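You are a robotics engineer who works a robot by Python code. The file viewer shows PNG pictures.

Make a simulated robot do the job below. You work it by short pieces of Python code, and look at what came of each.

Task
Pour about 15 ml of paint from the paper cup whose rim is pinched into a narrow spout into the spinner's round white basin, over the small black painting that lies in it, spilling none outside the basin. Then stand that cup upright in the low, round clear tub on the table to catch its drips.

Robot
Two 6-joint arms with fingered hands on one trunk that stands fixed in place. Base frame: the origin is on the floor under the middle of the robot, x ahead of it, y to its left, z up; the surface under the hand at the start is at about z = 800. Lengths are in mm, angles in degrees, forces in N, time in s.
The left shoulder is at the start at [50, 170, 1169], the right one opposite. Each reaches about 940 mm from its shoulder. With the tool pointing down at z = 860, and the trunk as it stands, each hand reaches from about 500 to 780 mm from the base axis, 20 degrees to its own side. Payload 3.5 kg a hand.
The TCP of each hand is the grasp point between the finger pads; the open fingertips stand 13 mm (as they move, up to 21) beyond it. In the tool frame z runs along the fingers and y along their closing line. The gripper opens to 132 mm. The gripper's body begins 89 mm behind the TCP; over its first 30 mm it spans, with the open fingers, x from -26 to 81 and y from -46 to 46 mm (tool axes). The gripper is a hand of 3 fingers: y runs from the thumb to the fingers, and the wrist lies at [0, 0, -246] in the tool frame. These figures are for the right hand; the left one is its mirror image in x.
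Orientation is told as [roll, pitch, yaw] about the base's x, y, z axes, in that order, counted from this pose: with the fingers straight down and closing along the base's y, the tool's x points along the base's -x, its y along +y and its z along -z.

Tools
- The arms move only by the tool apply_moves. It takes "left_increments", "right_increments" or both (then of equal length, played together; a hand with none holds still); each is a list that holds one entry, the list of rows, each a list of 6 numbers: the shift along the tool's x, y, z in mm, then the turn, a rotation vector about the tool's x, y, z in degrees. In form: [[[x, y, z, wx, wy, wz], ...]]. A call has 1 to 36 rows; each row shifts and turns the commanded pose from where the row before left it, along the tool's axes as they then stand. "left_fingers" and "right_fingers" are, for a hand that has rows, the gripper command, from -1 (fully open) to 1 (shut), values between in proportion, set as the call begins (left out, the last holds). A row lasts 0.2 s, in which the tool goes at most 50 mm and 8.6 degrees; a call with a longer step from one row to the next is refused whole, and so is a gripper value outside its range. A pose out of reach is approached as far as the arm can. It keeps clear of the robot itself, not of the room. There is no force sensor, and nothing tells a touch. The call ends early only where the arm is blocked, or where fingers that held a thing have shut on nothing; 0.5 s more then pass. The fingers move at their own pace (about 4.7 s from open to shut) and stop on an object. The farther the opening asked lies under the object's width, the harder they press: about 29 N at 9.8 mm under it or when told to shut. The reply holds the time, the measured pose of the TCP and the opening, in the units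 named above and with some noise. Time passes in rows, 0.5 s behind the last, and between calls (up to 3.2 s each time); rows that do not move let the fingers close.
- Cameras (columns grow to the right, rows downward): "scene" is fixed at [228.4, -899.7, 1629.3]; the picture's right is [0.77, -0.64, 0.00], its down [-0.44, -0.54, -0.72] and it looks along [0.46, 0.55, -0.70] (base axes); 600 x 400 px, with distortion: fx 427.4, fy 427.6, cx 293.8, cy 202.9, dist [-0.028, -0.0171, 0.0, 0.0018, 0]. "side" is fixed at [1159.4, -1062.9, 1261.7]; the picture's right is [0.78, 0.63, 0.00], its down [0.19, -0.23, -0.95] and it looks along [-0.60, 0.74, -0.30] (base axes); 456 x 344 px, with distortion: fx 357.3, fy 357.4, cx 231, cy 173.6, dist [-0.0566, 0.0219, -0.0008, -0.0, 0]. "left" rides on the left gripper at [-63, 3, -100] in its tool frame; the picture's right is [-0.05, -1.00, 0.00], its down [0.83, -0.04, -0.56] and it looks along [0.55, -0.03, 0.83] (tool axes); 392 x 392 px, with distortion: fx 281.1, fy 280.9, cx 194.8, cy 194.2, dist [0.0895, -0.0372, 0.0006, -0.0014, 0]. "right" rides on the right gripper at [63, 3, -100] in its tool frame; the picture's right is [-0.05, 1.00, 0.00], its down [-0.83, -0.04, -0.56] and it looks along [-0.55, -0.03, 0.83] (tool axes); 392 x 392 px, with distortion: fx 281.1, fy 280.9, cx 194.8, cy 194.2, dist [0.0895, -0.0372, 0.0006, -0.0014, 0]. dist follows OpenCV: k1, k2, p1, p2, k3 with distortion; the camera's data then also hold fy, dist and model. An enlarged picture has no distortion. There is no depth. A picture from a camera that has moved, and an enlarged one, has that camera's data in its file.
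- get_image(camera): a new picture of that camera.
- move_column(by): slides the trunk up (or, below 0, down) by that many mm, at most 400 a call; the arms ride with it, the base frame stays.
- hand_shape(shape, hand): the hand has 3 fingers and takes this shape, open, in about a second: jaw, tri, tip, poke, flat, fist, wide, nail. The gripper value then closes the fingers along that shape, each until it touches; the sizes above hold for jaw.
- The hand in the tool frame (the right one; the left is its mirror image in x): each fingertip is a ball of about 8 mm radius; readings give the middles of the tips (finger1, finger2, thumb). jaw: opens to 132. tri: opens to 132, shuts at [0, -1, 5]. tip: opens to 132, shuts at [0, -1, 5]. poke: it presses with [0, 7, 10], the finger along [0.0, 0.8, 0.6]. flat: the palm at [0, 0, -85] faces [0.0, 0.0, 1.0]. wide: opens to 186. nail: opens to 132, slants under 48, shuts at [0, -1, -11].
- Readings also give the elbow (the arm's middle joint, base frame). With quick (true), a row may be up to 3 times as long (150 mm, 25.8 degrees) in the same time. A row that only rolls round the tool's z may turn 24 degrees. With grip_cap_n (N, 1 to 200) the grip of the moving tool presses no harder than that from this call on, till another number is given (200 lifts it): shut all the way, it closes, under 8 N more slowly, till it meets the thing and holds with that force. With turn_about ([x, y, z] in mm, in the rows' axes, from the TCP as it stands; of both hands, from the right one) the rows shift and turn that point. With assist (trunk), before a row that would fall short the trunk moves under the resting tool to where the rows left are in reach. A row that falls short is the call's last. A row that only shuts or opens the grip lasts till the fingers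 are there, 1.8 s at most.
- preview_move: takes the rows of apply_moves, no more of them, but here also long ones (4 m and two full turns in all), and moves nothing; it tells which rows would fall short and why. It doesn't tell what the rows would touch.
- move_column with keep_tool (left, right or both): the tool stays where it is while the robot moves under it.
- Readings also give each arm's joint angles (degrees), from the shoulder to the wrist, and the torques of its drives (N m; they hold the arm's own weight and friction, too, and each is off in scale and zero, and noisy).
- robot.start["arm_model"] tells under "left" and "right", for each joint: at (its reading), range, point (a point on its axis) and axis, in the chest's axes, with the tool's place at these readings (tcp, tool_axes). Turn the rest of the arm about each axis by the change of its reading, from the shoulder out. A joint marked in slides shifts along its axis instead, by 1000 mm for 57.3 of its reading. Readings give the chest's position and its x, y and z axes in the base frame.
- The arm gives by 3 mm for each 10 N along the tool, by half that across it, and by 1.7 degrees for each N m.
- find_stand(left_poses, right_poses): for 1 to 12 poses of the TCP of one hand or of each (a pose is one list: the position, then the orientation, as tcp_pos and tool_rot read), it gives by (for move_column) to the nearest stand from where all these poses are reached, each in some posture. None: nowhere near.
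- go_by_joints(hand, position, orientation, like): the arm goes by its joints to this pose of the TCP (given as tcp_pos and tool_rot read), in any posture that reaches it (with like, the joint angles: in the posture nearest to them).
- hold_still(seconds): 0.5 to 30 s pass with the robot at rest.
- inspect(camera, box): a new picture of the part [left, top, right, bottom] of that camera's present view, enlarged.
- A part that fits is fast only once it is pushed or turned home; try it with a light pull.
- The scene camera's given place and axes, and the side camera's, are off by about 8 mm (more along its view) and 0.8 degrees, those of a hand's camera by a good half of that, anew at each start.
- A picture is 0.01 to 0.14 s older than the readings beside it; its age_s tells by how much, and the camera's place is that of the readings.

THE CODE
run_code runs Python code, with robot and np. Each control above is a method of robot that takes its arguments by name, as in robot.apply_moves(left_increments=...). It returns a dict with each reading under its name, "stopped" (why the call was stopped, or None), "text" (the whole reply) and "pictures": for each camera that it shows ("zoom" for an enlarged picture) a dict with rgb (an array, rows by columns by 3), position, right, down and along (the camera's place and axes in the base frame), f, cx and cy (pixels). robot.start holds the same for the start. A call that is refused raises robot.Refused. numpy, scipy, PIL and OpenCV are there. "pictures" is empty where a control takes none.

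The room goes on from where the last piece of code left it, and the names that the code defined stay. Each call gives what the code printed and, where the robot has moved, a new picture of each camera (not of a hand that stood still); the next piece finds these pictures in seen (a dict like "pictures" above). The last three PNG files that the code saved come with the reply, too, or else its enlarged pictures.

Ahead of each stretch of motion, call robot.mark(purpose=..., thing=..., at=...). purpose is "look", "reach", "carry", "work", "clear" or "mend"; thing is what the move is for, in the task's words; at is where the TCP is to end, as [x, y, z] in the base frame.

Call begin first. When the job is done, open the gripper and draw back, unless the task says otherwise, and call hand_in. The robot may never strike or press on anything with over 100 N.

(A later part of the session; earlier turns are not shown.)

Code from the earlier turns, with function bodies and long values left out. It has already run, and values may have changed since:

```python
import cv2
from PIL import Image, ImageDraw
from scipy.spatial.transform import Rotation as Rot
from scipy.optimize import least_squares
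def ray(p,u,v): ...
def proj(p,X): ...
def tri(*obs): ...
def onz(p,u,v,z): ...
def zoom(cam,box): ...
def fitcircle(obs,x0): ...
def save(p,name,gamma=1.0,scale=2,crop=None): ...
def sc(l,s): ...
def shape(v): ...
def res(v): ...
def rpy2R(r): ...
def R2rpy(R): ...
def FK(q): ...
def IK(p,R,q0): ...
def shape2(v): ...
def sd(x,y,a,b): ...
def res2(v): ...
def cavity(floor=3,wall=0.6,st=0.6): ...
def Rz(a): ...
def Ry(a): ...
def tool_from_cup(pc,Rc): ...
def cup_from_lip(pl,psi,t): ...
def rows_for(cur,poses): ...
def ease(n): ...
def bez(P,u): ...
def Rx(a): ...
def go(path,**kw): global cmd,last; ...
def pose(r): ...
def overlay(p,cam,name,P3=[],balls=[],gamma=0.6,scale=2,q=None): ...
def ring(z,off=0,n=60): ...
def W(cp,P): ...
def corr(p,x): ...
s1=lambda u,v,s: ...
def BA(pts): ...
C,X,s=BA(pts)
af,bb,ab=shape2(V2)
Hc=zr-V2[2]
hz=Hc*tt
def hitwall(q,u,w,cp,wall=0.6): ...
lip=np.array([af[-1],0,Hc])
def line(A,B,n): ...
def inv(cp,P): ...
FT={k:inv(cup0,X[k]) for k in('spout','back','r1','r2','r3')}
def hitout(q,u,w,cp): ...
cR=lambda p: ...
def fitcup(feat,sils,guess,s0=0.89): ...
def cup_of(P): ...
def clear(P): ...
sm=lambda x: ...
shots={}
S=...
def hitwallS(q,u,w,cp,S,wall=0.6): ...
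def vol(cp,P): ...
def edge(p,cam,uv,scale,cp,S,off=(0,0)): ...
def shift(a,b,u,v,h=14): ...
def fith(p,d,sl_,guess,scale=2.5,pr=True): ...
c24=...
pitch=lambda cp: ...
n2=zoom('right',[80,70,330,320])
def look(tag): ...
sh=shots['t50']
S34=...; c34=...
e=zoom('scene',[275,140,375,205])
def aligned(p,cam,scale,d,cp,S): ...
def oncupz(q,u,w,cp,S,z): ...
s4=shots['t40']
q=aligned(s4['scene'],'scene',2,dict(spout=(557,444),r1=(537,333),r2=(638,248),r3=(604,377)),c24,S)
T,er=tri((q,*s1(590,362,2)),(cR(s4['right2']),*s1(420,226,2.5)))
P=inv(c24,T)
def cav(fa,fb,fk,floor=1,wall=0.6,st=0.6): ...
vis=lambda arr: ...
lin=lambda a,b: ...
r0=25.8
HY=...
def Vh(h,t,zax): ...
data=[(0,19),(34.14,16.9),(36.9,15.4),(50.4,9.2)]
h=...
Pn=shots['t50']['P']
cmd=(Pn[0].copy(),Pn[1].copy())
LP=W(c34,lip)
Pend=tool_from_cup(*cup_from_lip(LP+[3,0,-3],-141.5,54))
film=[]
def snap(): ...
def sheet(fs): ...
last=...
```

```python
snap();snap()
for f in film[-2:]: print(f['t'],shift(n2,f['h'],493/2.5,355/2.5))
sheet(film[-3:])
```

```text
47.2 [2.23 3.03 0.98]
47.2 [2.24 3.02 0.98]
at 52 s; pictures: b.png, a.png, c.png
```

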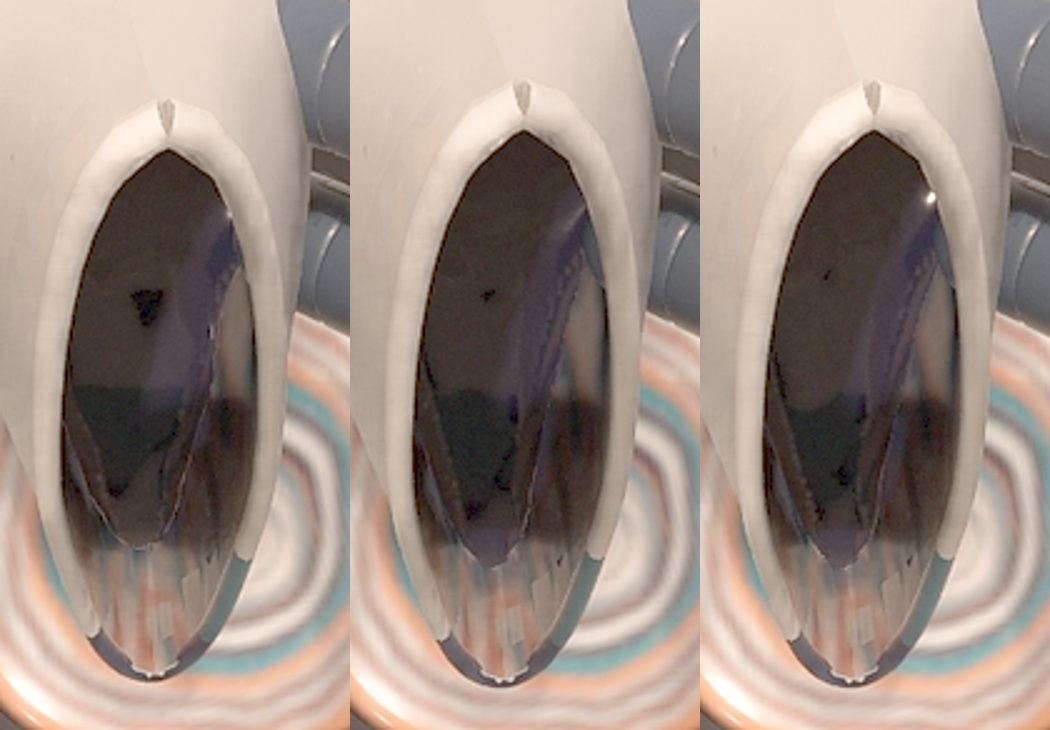

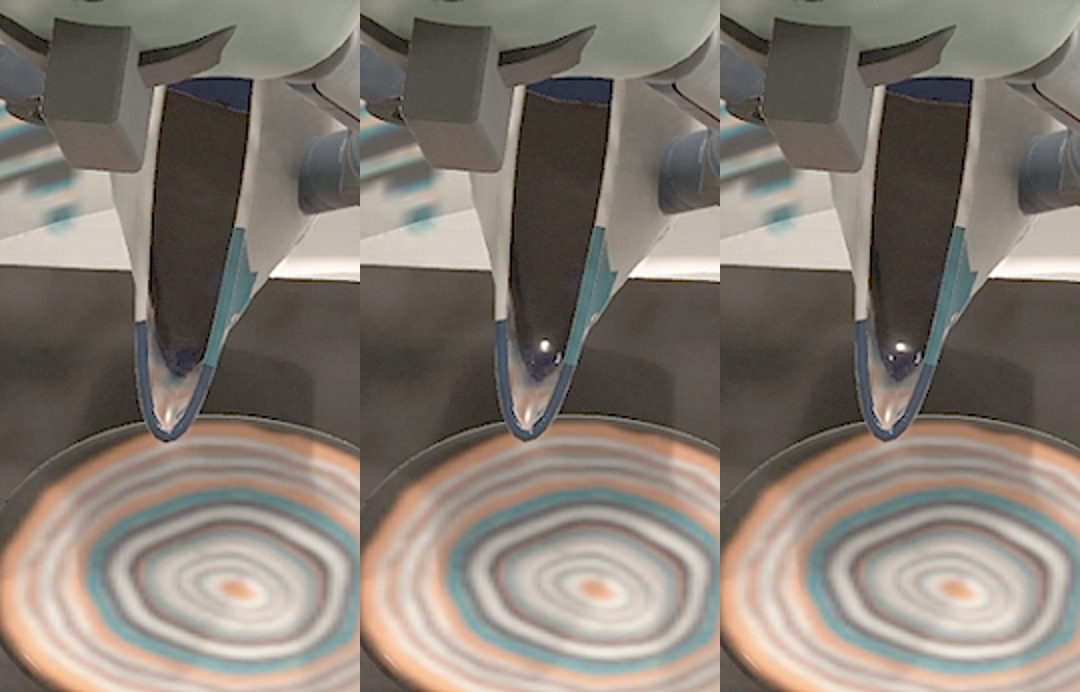

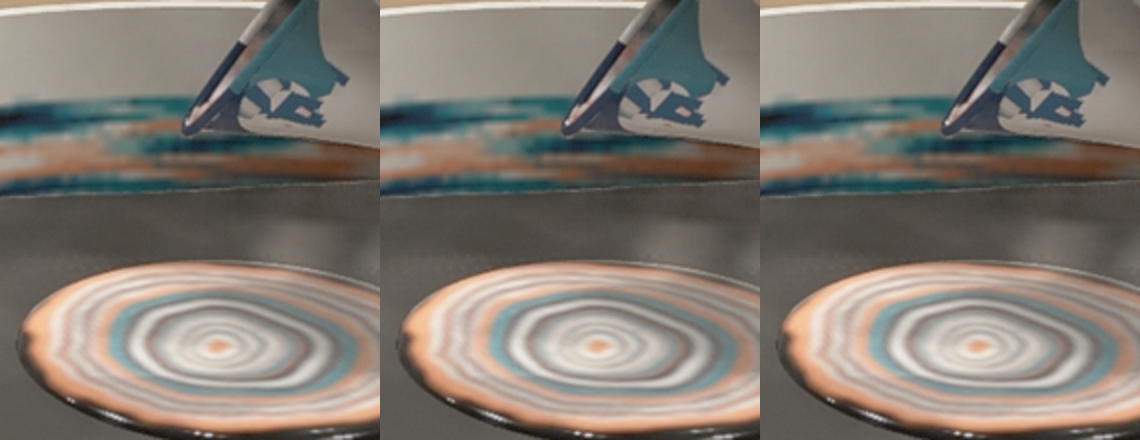

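```python
P34=shots['t50']['P'];pg34=inv(c34,P34[0]);Rg34=c34[1].T@P34[1];gc=np.array([-5,0,46.])
def shift2(a,b,u,v,h,du,dv,R=6):
    A=a['rgb'].astype(np.float32);B=b['rgb'].astype(np.float32)
    A=cv2.copyMakeBorder(A,80,80,80,80,cv2.BORDER_REPLICATE);B=cv2.copyMakeBorder(B,80,80,80,80,cv2.BORDER_REPLICATE)
    u=int(round(u))+80;v=int(round(v))+80;du=int(round(du));dv=int(round(dv))
    m=cv2.matchTemplate(B[v+dv-h-R:v+dv+h+R+1,u+du-h-R:u+du+h+R+1],A[v-h:v+h+1,u-h:u+h+1],cv2.TM_CCOEFF_NORMED);j,i=np.unravel_index(m[1:-1,1:-1].argmax(),(2*R-1,2*R-1));i+=1;j+=1
    f=lambda a,b,c:0.5*(a-c)/(a-2*b+c)
    return np.array([du+i-R+f(*m[j,i-1:i+2]),dv+j-R+f(*m[j-1:j+2,i]),m[j,i]])
def track(f,pr=False):
    d=shift(n2,f['h'],493/2.5,355/2.5);d2=shift2(n2,f['h'],570/2.5,807/2.5,5,0.25*d[0],0);d3=shift2(n2,f['h'],419/2.5,888/2.5,5,0.1*d[0],-0.2*d[1])
    q0_=cR(n2)
    def cp_of(v,P):
        Rc=P[1]@Rg34.T;pc=P[0]-Rc@pg34;Q=Rot.from_rotvec(np.radians(v)).as_matrix()
        return pc+Rc@(gc-Q@gc),Rc@Q
    def g(v):
        cp=cp_of(v,P34);r=[]
        for k,dd,w in(('back',d,1),('r2',d2,1.*(d2[2]>0.8)),('r1',d3,1.*(d3[2]>0.8))):
            r+=list(w*(proj(q0_,W(cp,FT[k]*S34))[0]-proj(q0_,W(c34,FT[k]*S34))[0]-dd[:2]))
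        return np.r_[r,0.2*v]
    s=least_squares(g,np.zeros(3));cp=cp_of(s.x,f['P'])
    if pr:print(d,d2,d3,s.x,'ypr',Rot.from_matrix(cp[1]).as_euler('ZYX',degrees=True))
    return cp
for f in film:cp=track(f,True)
f=film[-1]
edge(f['h'],'right',[(x-375,y+250) for x,y in[(765,425),(785,485),(810,540),(838,568),(868,550),(885,480),(905,380),(925,290)]],2.5,cp,S34)
t2=lambda x,y:(x-300,y+100)
q=aligned(f['e'],'scene',2,dict(spout=t2(886,435),r1=t2(860,321),r2=t2(957,226),r3=t2(928,364)),cp,S34)
for u,w in sc([t2(892,97),t2(920,102),t2(945,106),t2(968,106)],2):
    P=oncupz(q,u,w,cp,S34,1);print(P,(lip-P)@cp[1][2],vol(cp,P))
T,er=tri((q,*s1(*t2(900,382),2)),(cR(f['h']),*s1(838-375,568+250,2.5)));P=inv(cp,T);print('tip',P,er,(lip-P)@cp[1][2],vol(cp,P))
hh=zoom('right',[150,205,260,315]);save(hh,'b.png',0.4,2.5)
```

```text
[ 0.15 -0.84  0.98] [0.16 0.13 0.91] [0.05 0.08 0.94] [-0.03 -0.11 -0.01] ypr [-141.57   53.77    0.2 ]
[-4.36 18.01  0.98] [-1.08  0.68  0.88] [ 0.33 -2.7   0.9 ] [0.51 2.32 0.6 ] ypr [-140.44   56.39    1.66]
[-0.19 10.36  0.98] [0.05 0.46 0.88] [ 0.59 -1.02  0.92] [-0.05  1.34  0.21] ypr [-141.18   55.42    0.5 ]
[2.23 3.03 0.98] [ 0.62 -0.04  0.88] [0.43 0.01 0.9 ] [-0.33  0.41 -0.09] ypr [-141.71   54.49   -0.21]
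[2.24 3.02 0.98] [ 0.62 -0.04  0.88] [0.43 0.01 0.9 ] [-0.33  0.41 -0.09] ypr [-141.71   54.48   -0.22]
right [36.15 -9.71 56.1 ] below lip -2.44 [27.5, 24.1]
right [40.95 -7.38 62.86] below lip -2.46 [27.5, 24.1]
right [46.42 -4.19 68.7 ] below lip -1.39 [24.2, 21.0]
right [49.88 -0.11 71.68] below lip -0.29 [21.0, 18.0]
right [46.97  4.77 70.71] below lip -2.09 [26.3, 23.0]
right [40.32  8.29 63.84] below lip -3.50 [31.0, 27.4]
right [32.25 12.75 53.41] below lip -4.00 [32.7, 29.0]
right [25.28 17.14 43.84] below lip -4.10 [33.1, 29.4]
[ -4.25 -17.1    1.  ] -3.3353828972332336 [30.4, 26.9]
[ -3.97 -10.02   1.  ] -3.0902760869300847 [29.6, 26.1]
[-3.82 -3.72  1.  ] -2.951484281311852 [29.2, 25.7]
[-4.45  1.95  1.  ] -3.455449327407787 [30.9, 27.3]
tip [49.04  0.38 71.94] [0.52 0.52] -1.1294624812323282 [23.4, 20.2]
at 56 s; pictures: b.png
```

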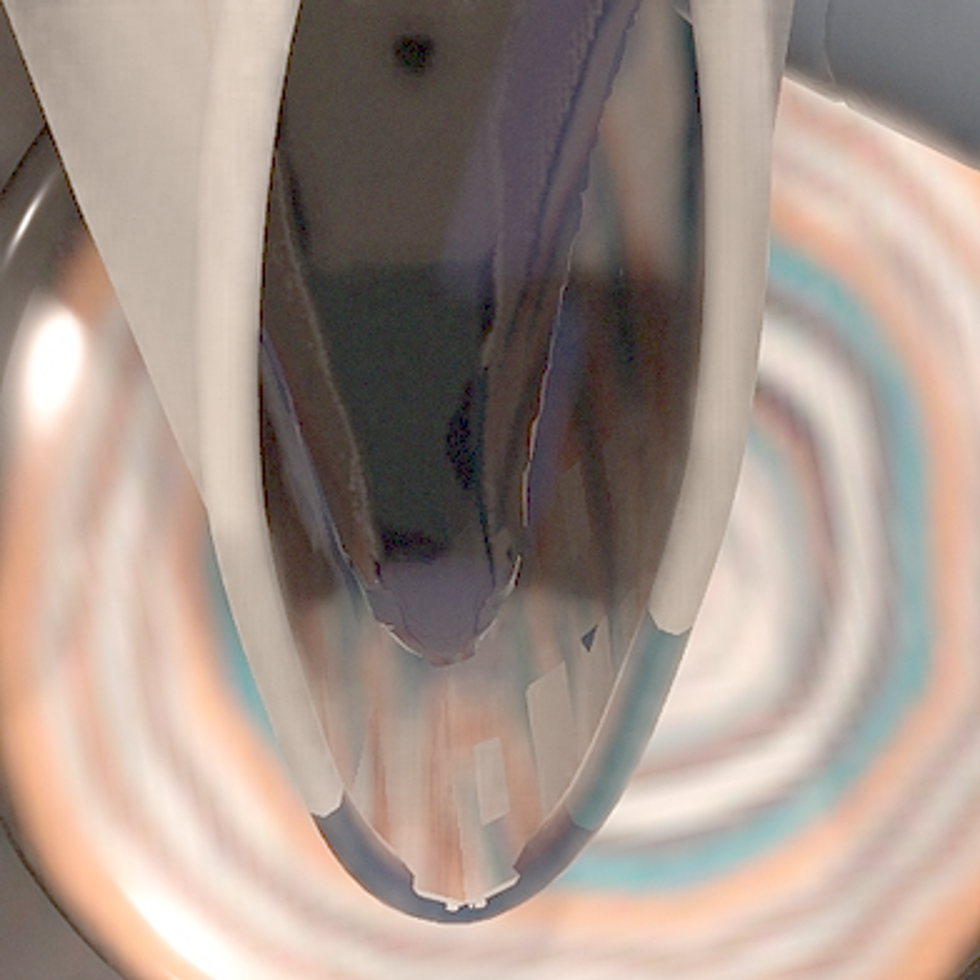

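```python
Pend=tool_from_cup(*cup_from_lip(LP+[8,1,-7],-141.5,58))
robot.mark(purpose='work',thing='pour paint from the pinched paper cup over the painting',at=[float(x) for x in Pend[0]])
r=go(line(cmd,Pend,6));snap()
for i in range(2):
    last=robot.hold_still(seconds=1.0);snap()
for f in film[-3:]: print(f['t']);cp=track(f,True)
sheet(film[-3:])
```

```text
stopped None t 57.3
cmd [ 813.17 -325.03  992.15] [   5.52   39.43 -140.39]
right_tcp_pos [812.3, -325.4, 991.5]
right_tool_rot [5.7, 39.3, -140.8]
right_finger_gap 27.0
right_shape jaw
right_fingertips [[11.8, 20.5, 4.6], [-11.6, 22.4, 5.0], [0.0, -21.9, 4.7]]
right_joint angles [20.5, 91.1, 0.0, 14.3, 32.6, -67.3, 25.7]
right_joint torques [-0.58, 17.87, 0.55, 1.45, 0.75, 0.46, -0.05]
right_elbow [584.3, -370.5, 1178.4]
right joints allow a turn about the tool's z of [140.0, -190.0]
chest position [0.8, -0.7, 1168.3]
57.3
[2.26 3.03 0.98] [0.19 0.84 0.86] [0.62 0.21 0.74] [-0.15  0.42 -0.23] ypr [-142.23   58.3    -0.25]
59.0
[2.22 3.83 0.98] [0.14 0.76 0.87] [ 0.87 -0.1   0.82] [-0.3   0.51 -0.09] ypr [-141.83   58.59   -0.33]
60.6
[1.2  5.09 0.98] [0.16 0.77 0.87] [ 1.13 -0.36  0.81] [-0.24  0.67  0.06] ypr [-141.54   58.74   -0.03]
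at 61 s; pictures: scene, right, side, b.png, a.png, c.png
```

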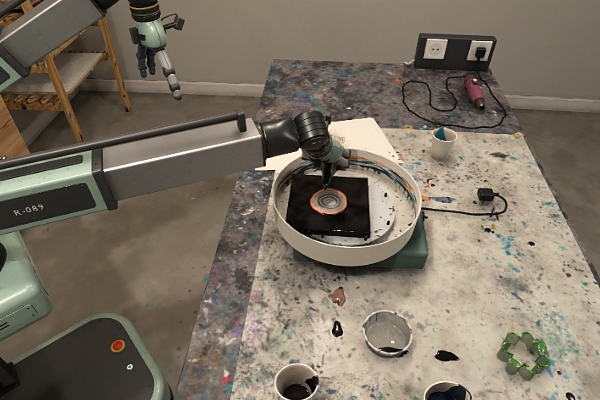

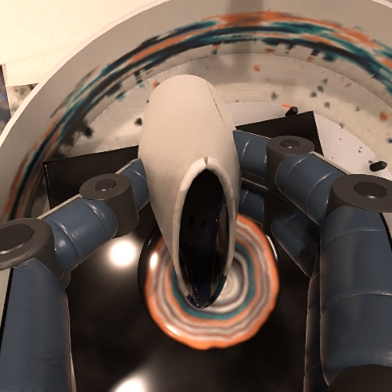

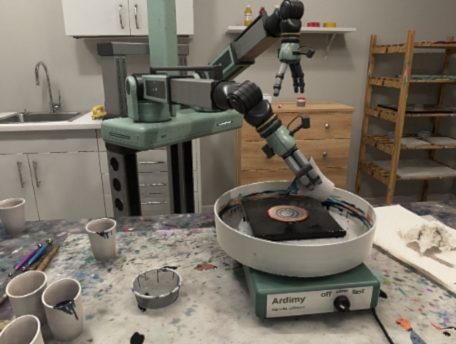

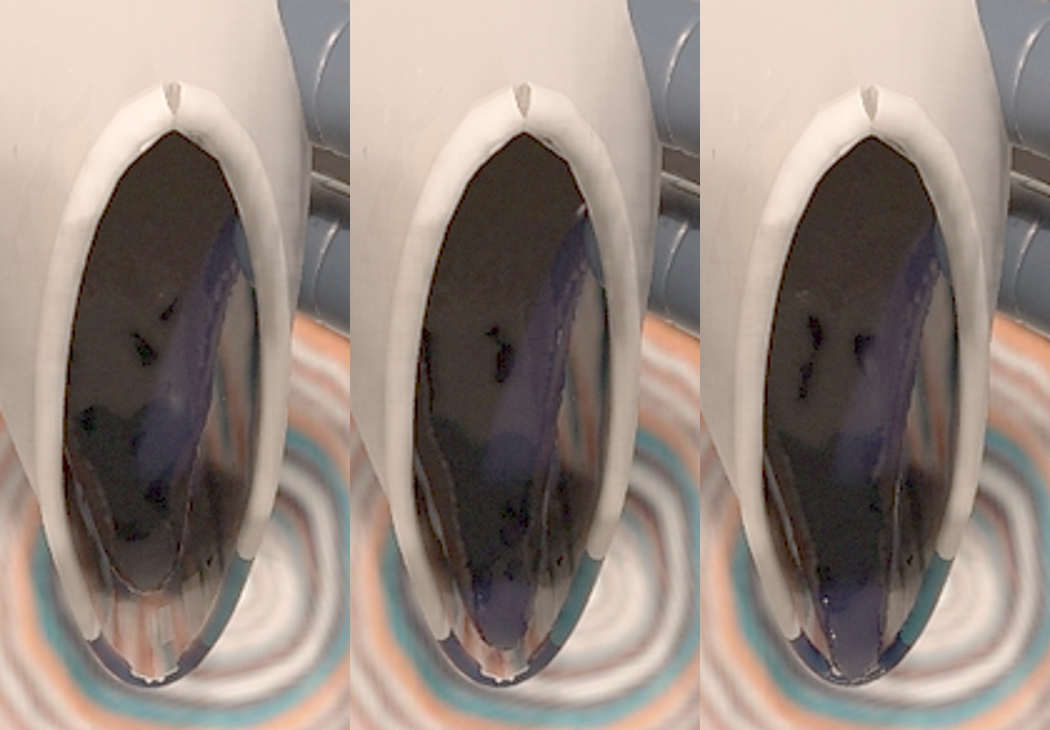

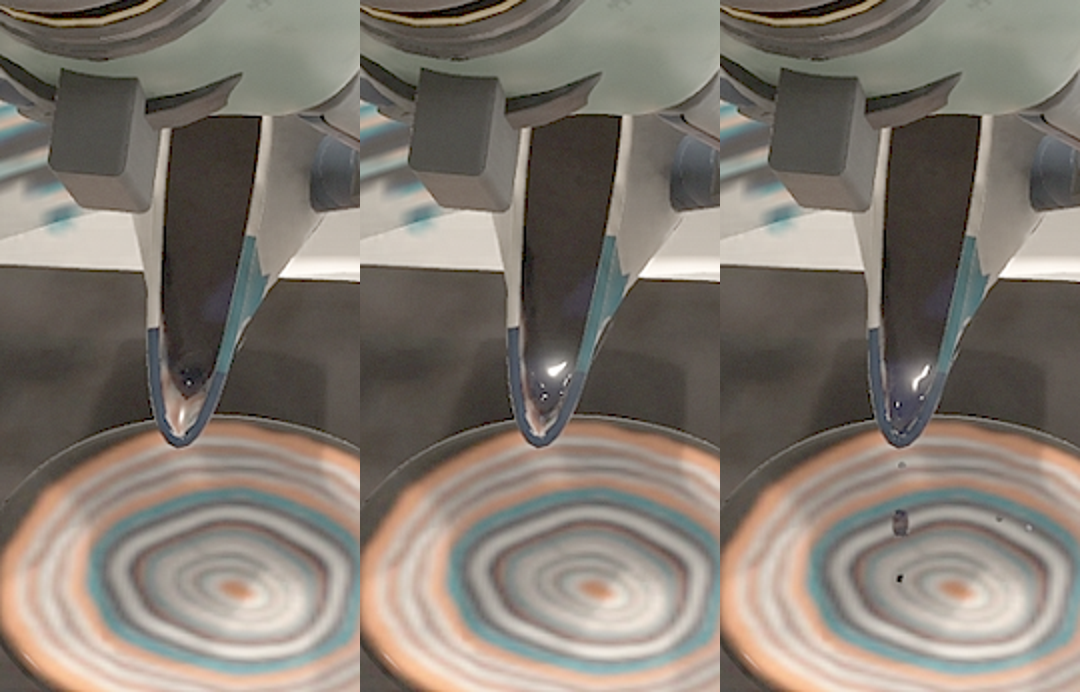

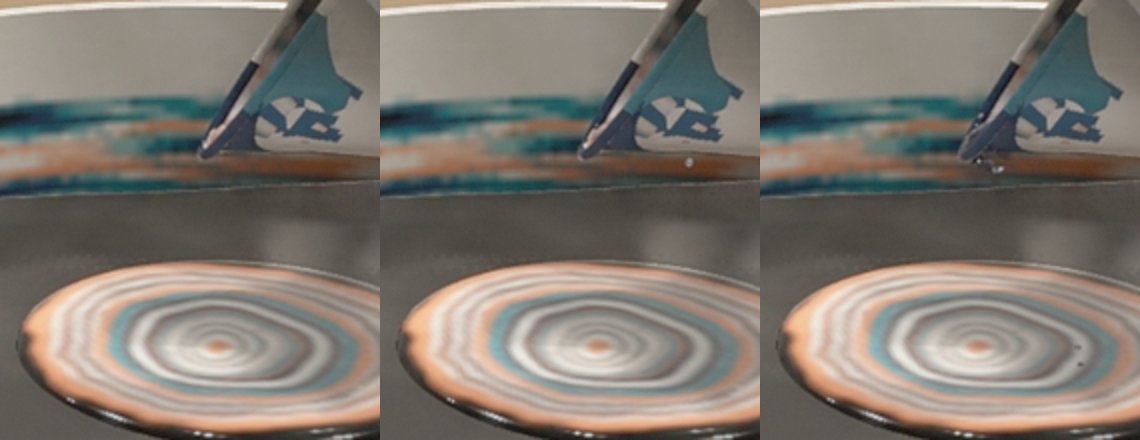

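```python
def snap():
    f=dict(t=last['t'],P=pose(last),h=zoom('right',[80,70,330,320]),e=zoom('scene',[275,150,375,215]),s=zoom('side',[255,168,331,225]));film.append(f);return f
def show(f):
    save(f['h'],'b.png',0.45,2.5);save(f['e'],'a.png',0.45,2);save(f['s'],'c.png',0.55,2.5)
f=snap();cp=track(f,True);show(f)
```

```text
[1.06 5.28 0.98] [0.18 0.81 0.87] [ 1.25 -0.41  0.79] [-0.07  0.71 -0.05] ypr [-141.76   58.79   -0.04]
at 65 s; pictures: b.png, a.png, c.png
```

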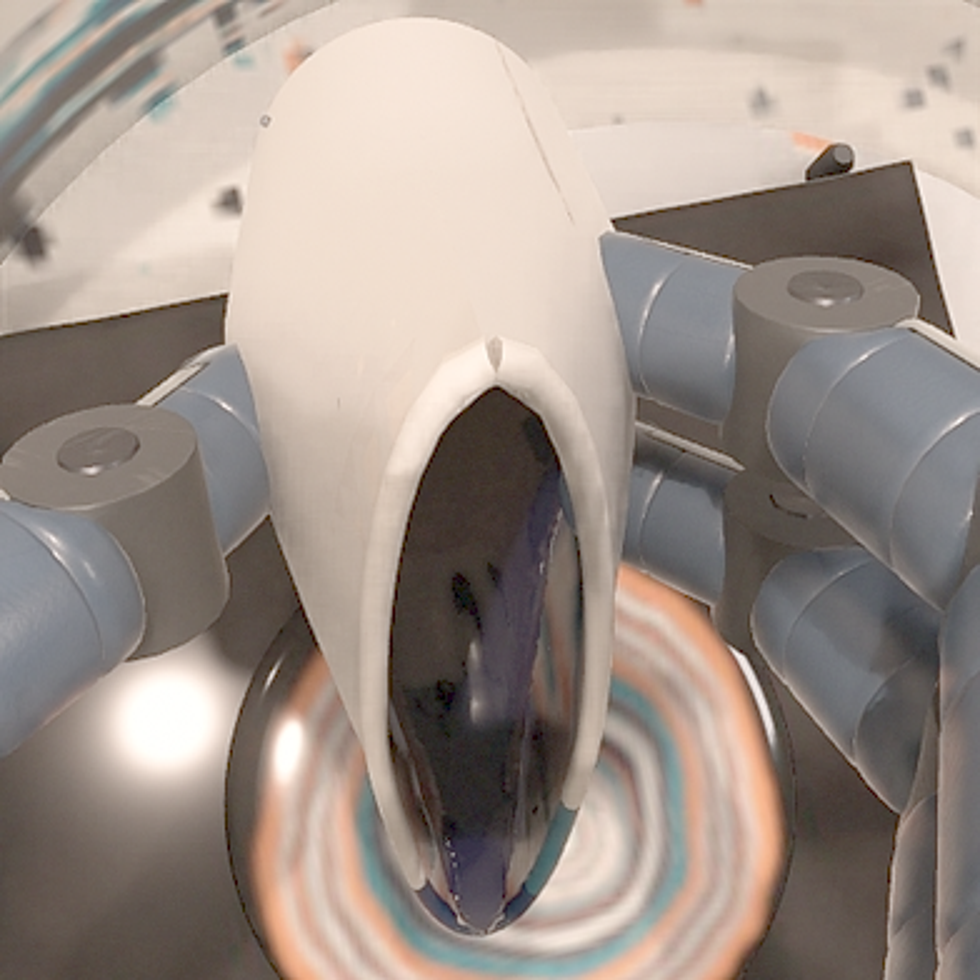

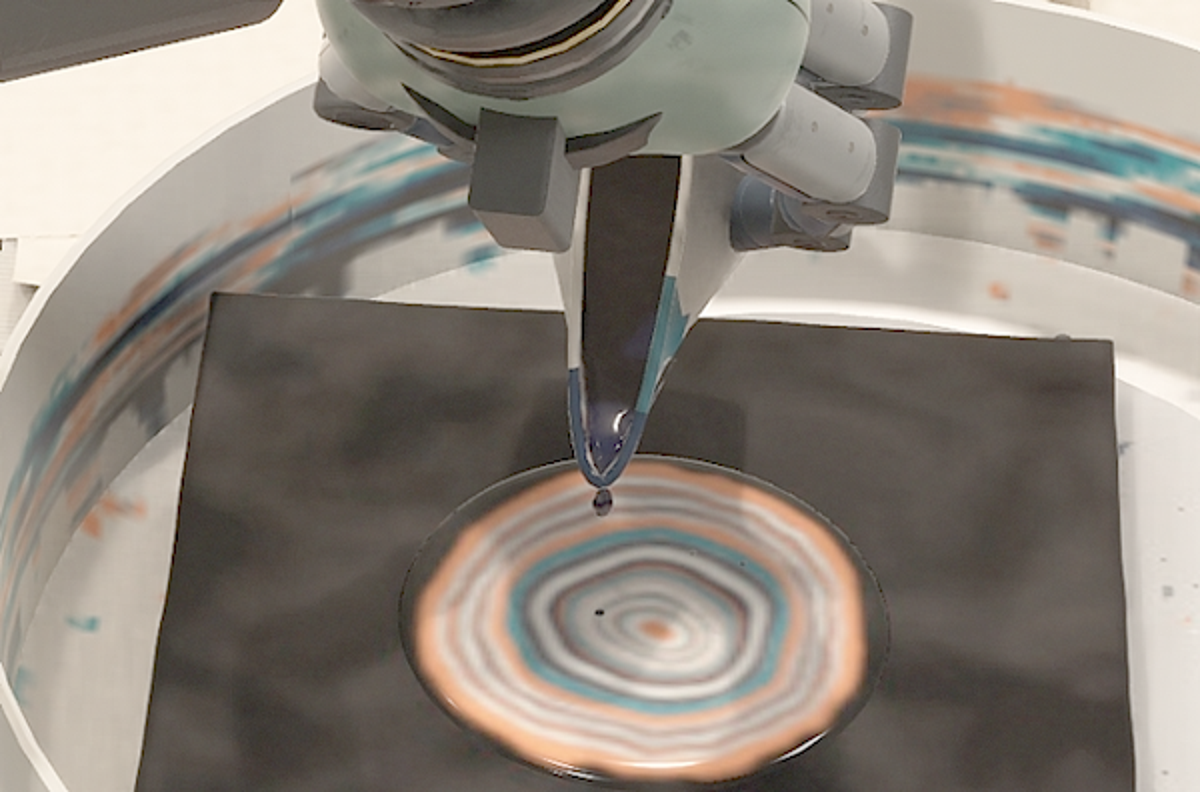

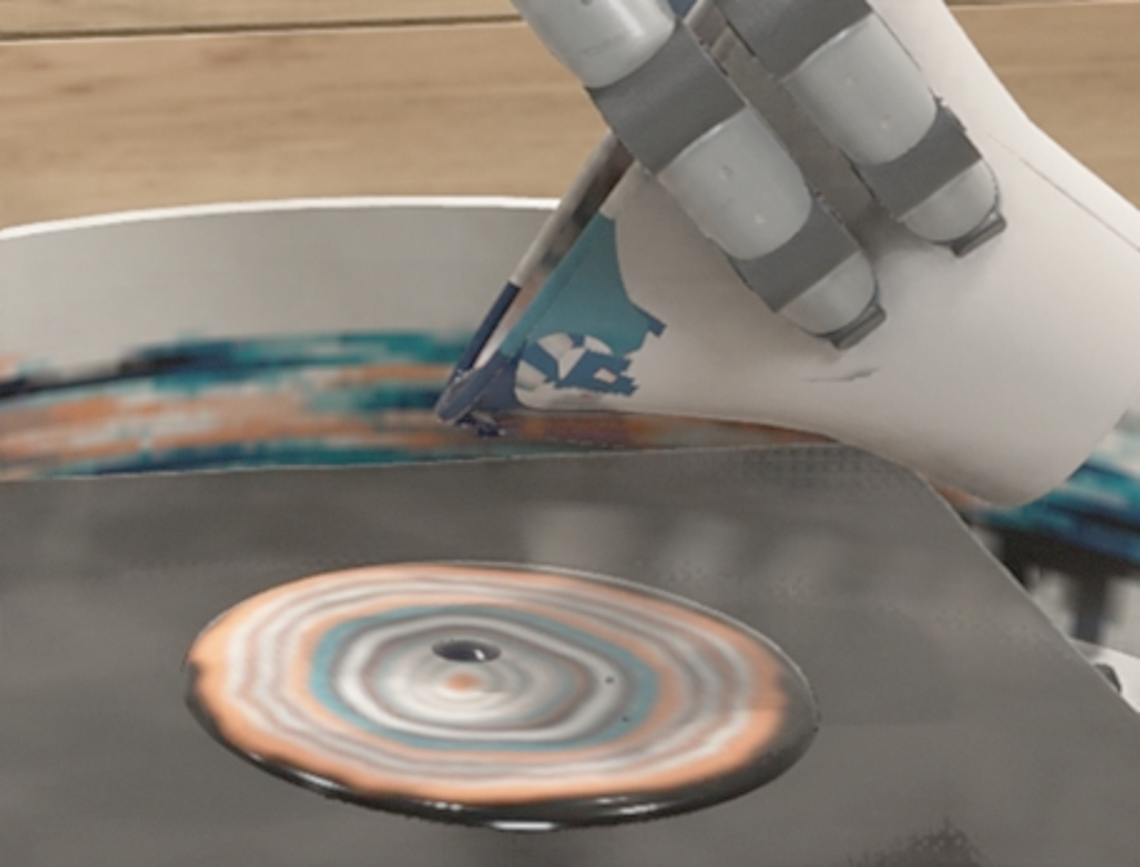

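```python
GG={fl:cavity(fl) for fl in(1,4.5)}
edge(f['h'],'right',[(392,720),(420,800),(445,860),(510,890),(523,800),(533,700),(541,600),(552,530)],2.5,cp,S34)
f=snap();cp=track(f,True);show(f)
```

```text
right [ 34.67 -11.99  62.64] below lip -9.72 [35.5, 31.6]
right [40.84 -8.8  71.21] below lip -8.88 [32.5, 28.9]
right [47.9  -5.75 76.88] below lip -5.79 [22.3, 19.3]
right [52.45  3.91 80.19] below lip -3.60 [16.1, 13.5]
right [44.32  6.93 71.21] below lip -5.90 [22.7, 19.6]
right [37.41  9.84 60.36] below lip -6.19 [23.6, 20.5]
right [31.04 12.59 48.96] below lip -5.73 [22.2, 19.1]
right [26.43 15.39 40.92] below lip -5.50 [21.5, 18.5]
[1.08 5.36 0.98] [0.18 0.81 0.86] [ 1.27 -0.46  0.78] [-0.07  0.72 -0.05] ypr [-141.76   58.8    -0.04]
at 69 s; pictures: b.png, a.png, c.png
```

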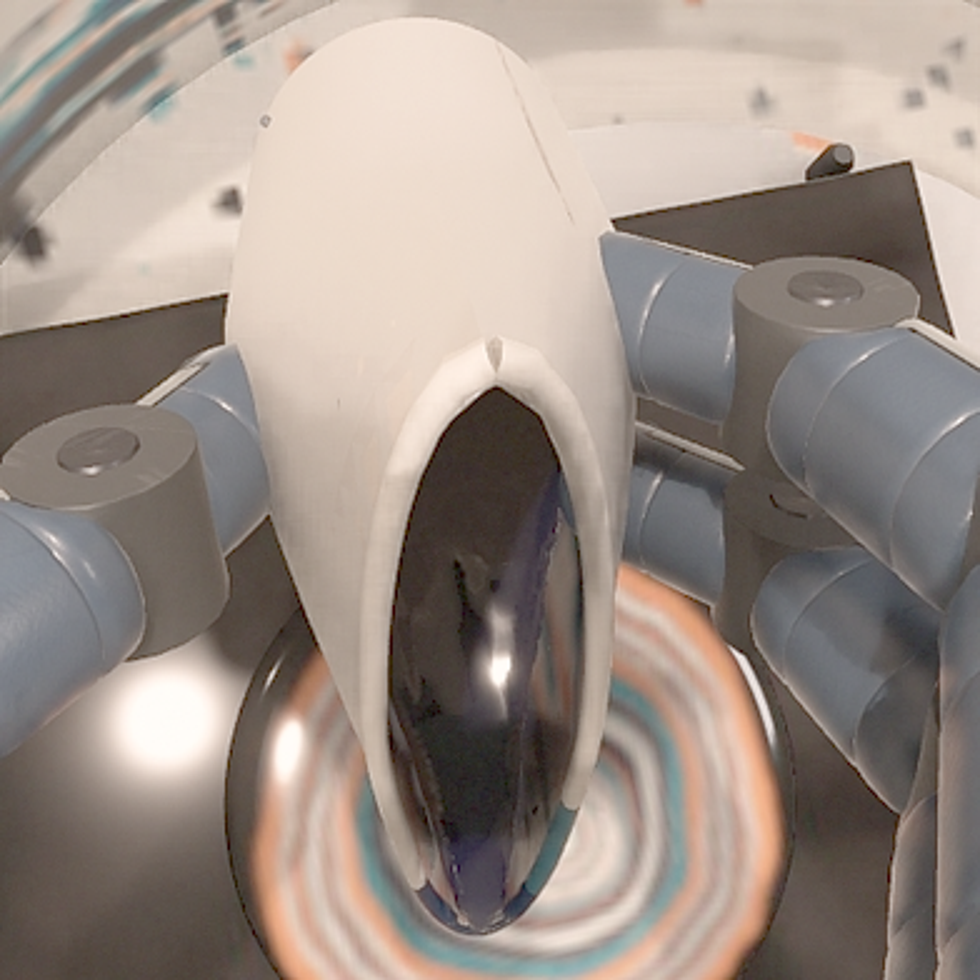

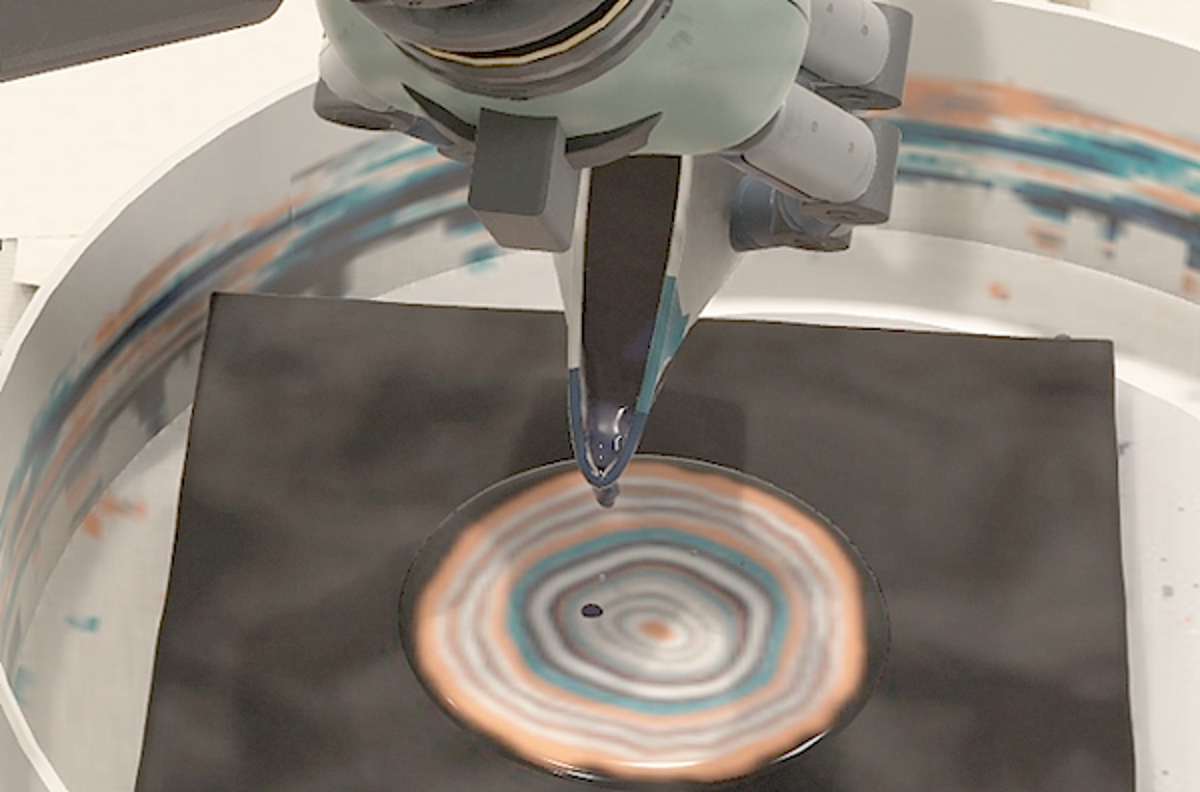

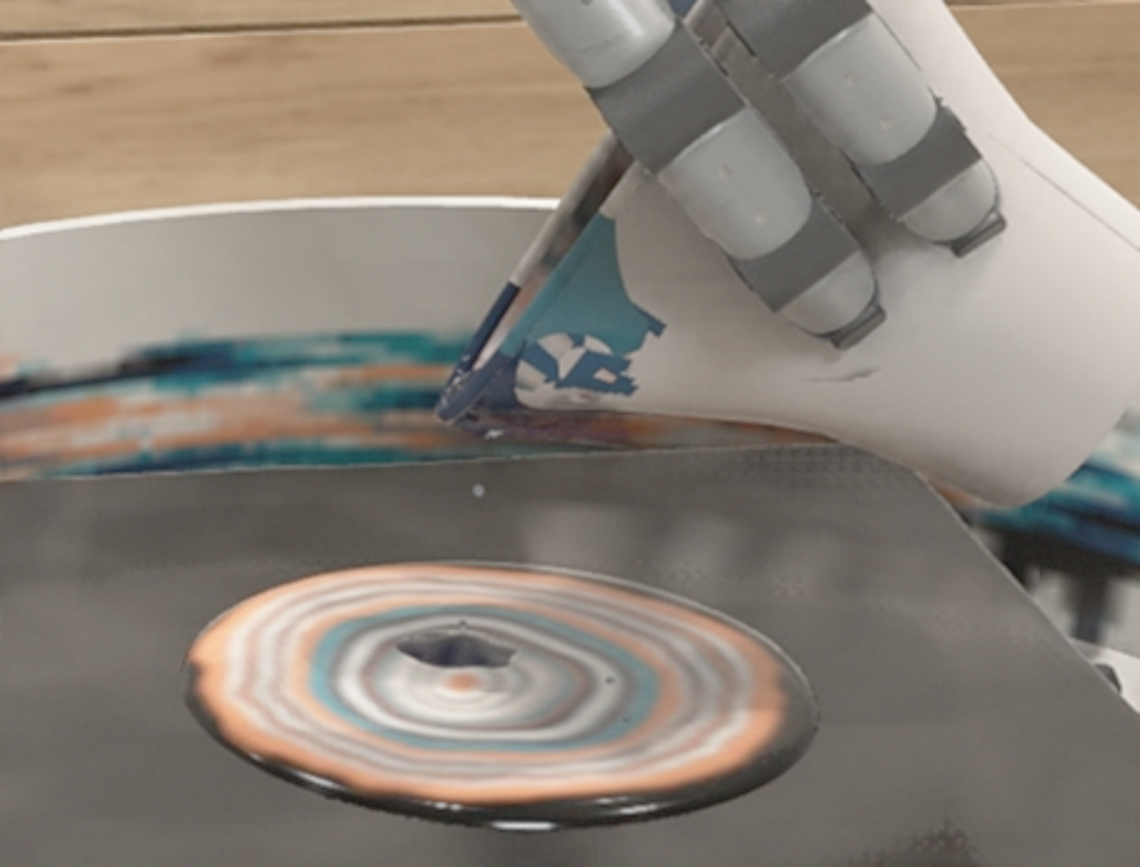

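```python
Pend=tool_from_cup(*cup_from_lip(LP+[12,1,-12],-141.5,61.3))
robot.mark(purpose='work',thing='pour paint from the pinched paper cup over the painting',at=[float(x) for x in Pend[0]])
r=go(line(cmd,Pend,5));snap()
for i in range(2):
    last=robot.hold_still(seconds=1.0);snap()
for f in film[-3:]: print(f['t']);cp=track(f,True)
def sheet(fs):
    for k,name,crop,s_,g in(('h','b.png',(130,100,270,392),2.5,0.45),('e','a.png',(210,50,390,396),2,0.45),('s','c.png',(110,100,300,340),2,0.6)):
        ims=[save(f[k],'tmp.jpg',g,s_,crop) for f in fs];o=Image.new('RGB',(sum(i.width for i in ims),ims[0].height))
        for j,i in enumerate(ims):o.paste(i,(j*i.width,0))
        o.save(name)
sheet(film[-4:])
```

```text
stopped None t 70.3
cmd [ 815.46 -326.39  990.78] [   5.61   42.72 -140.33]
right_tcp_pos [814.4, -325.9, 989.8]
right_tool_rot [6.1, 42.5, -140.4]
right_finger_gap 27.1
right_shape jaw
right_fingertips [[11.8, 20.5, 4.6], [-11.6, 22.4, 5.0], [0.0, -21.9, 4.7]]
right_joint angles [21.3, 90.2, 0.0, 14.1, 36.2, -65.4, 23.3]
right_joint torques [-0.59, 17.94, 0.41, 1.0, 0.77, 0.44, -0.04]
right_elbow [577.0, -375.2, 1172.1]
right joints allow a turn about the tool's z of [150.0, -190.0]
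chest position [0.8, -0.7, 1168.3]
70.3
[1.01 5.24 0.99] [-4.18 -5.07  0.78] [ 1.82 -0.55  0.65] [-0.05  0.72 -0.06] ypr [-141.35   61.8     0.61]
72.2
[0.9  5.67 0.98] [-4.24 -5.09  0.78] [ 2.16 -0.91  0.62] [-0.04  0.78 -0.05] ypr [-141.22   62.06    0.65]
74.0
[0.92 5.69 0.98] [-4.29 -5.04  0.78] [ 2.15 -0.88  0.63] [-0.04  0.78 -0.05] ypr [-141.22   62.06    0.64]
at 75 s; pictures: scene, right, side, b.png, a.png, c.png
```

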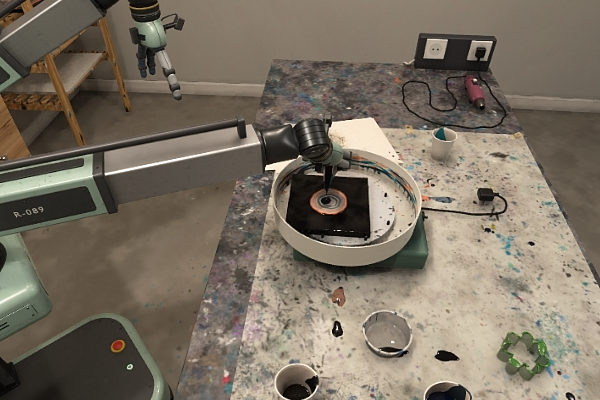

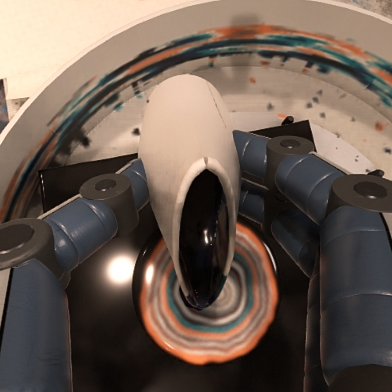

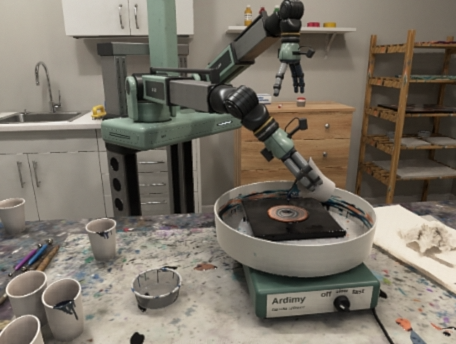

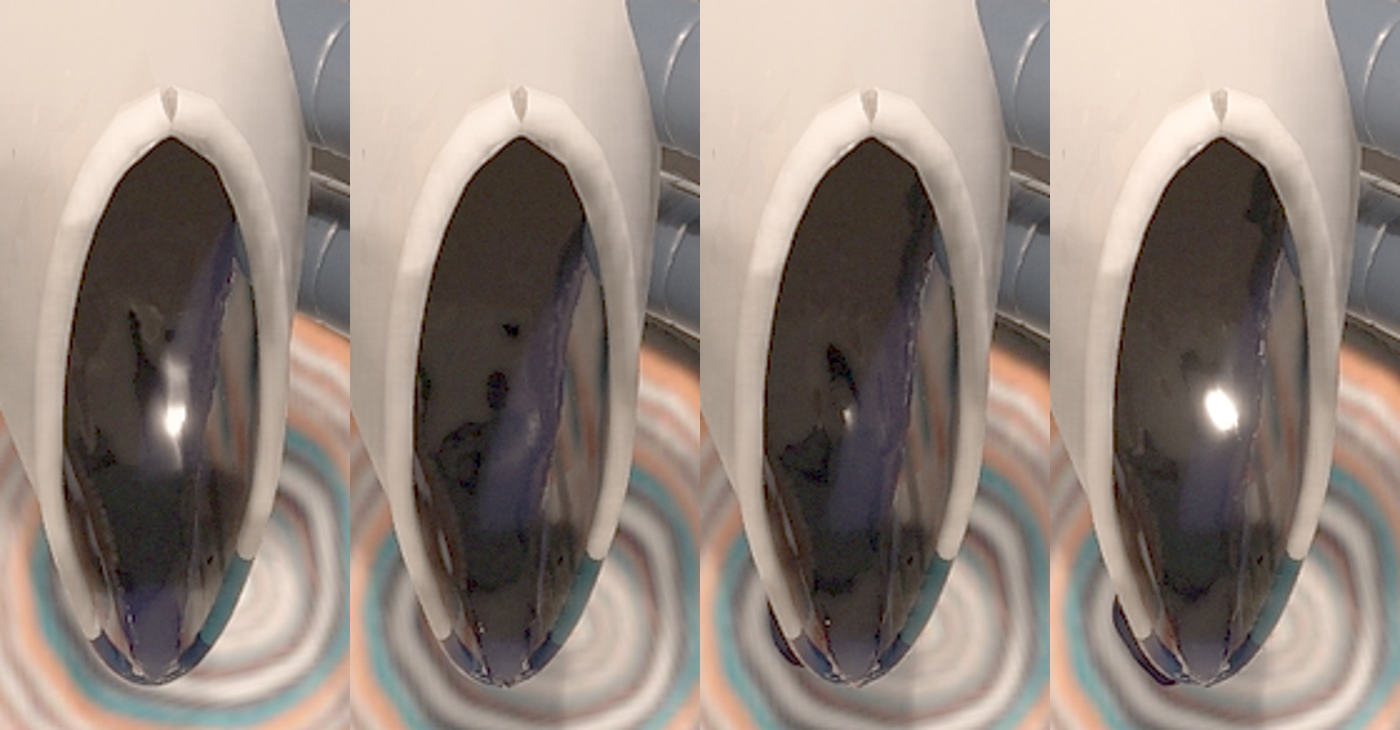

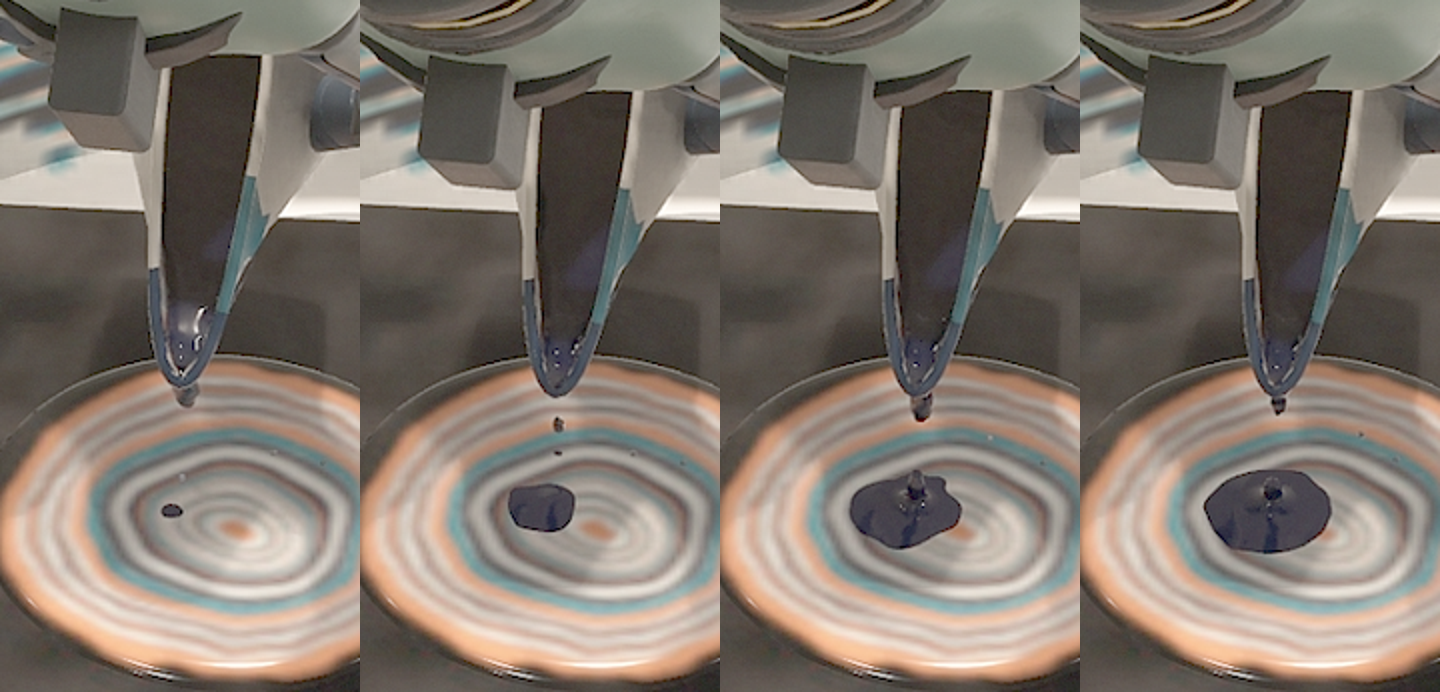

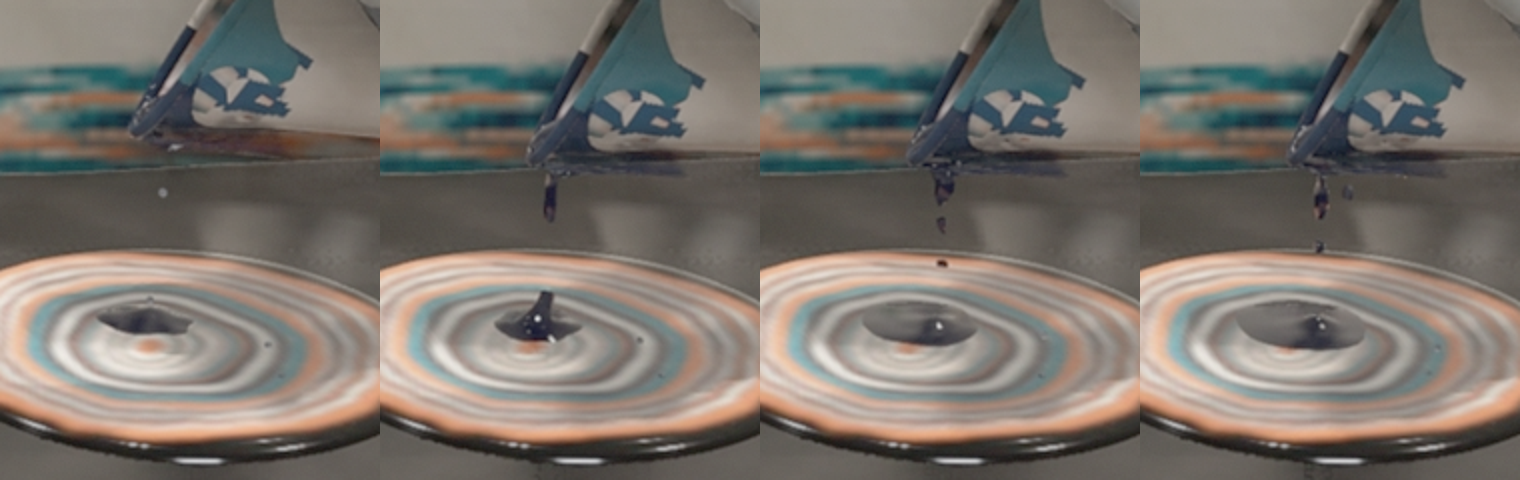

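```python
f=snap();cp=track(f,True);show(f)
hh=zoom('right',[130,150,290,310]);f['hh']=hh;save(hh,'b.png',0.4,3)
```

```text
[0.91 5.67 0.98] [-4.34 -5.01  0.78] [ 2.18 -0.93  0.61] [-0.04  0.78 -0.05] ypr [-141.22   62.06    0.64]
at 79 s; pictures: a.png, c.png, b.png
```

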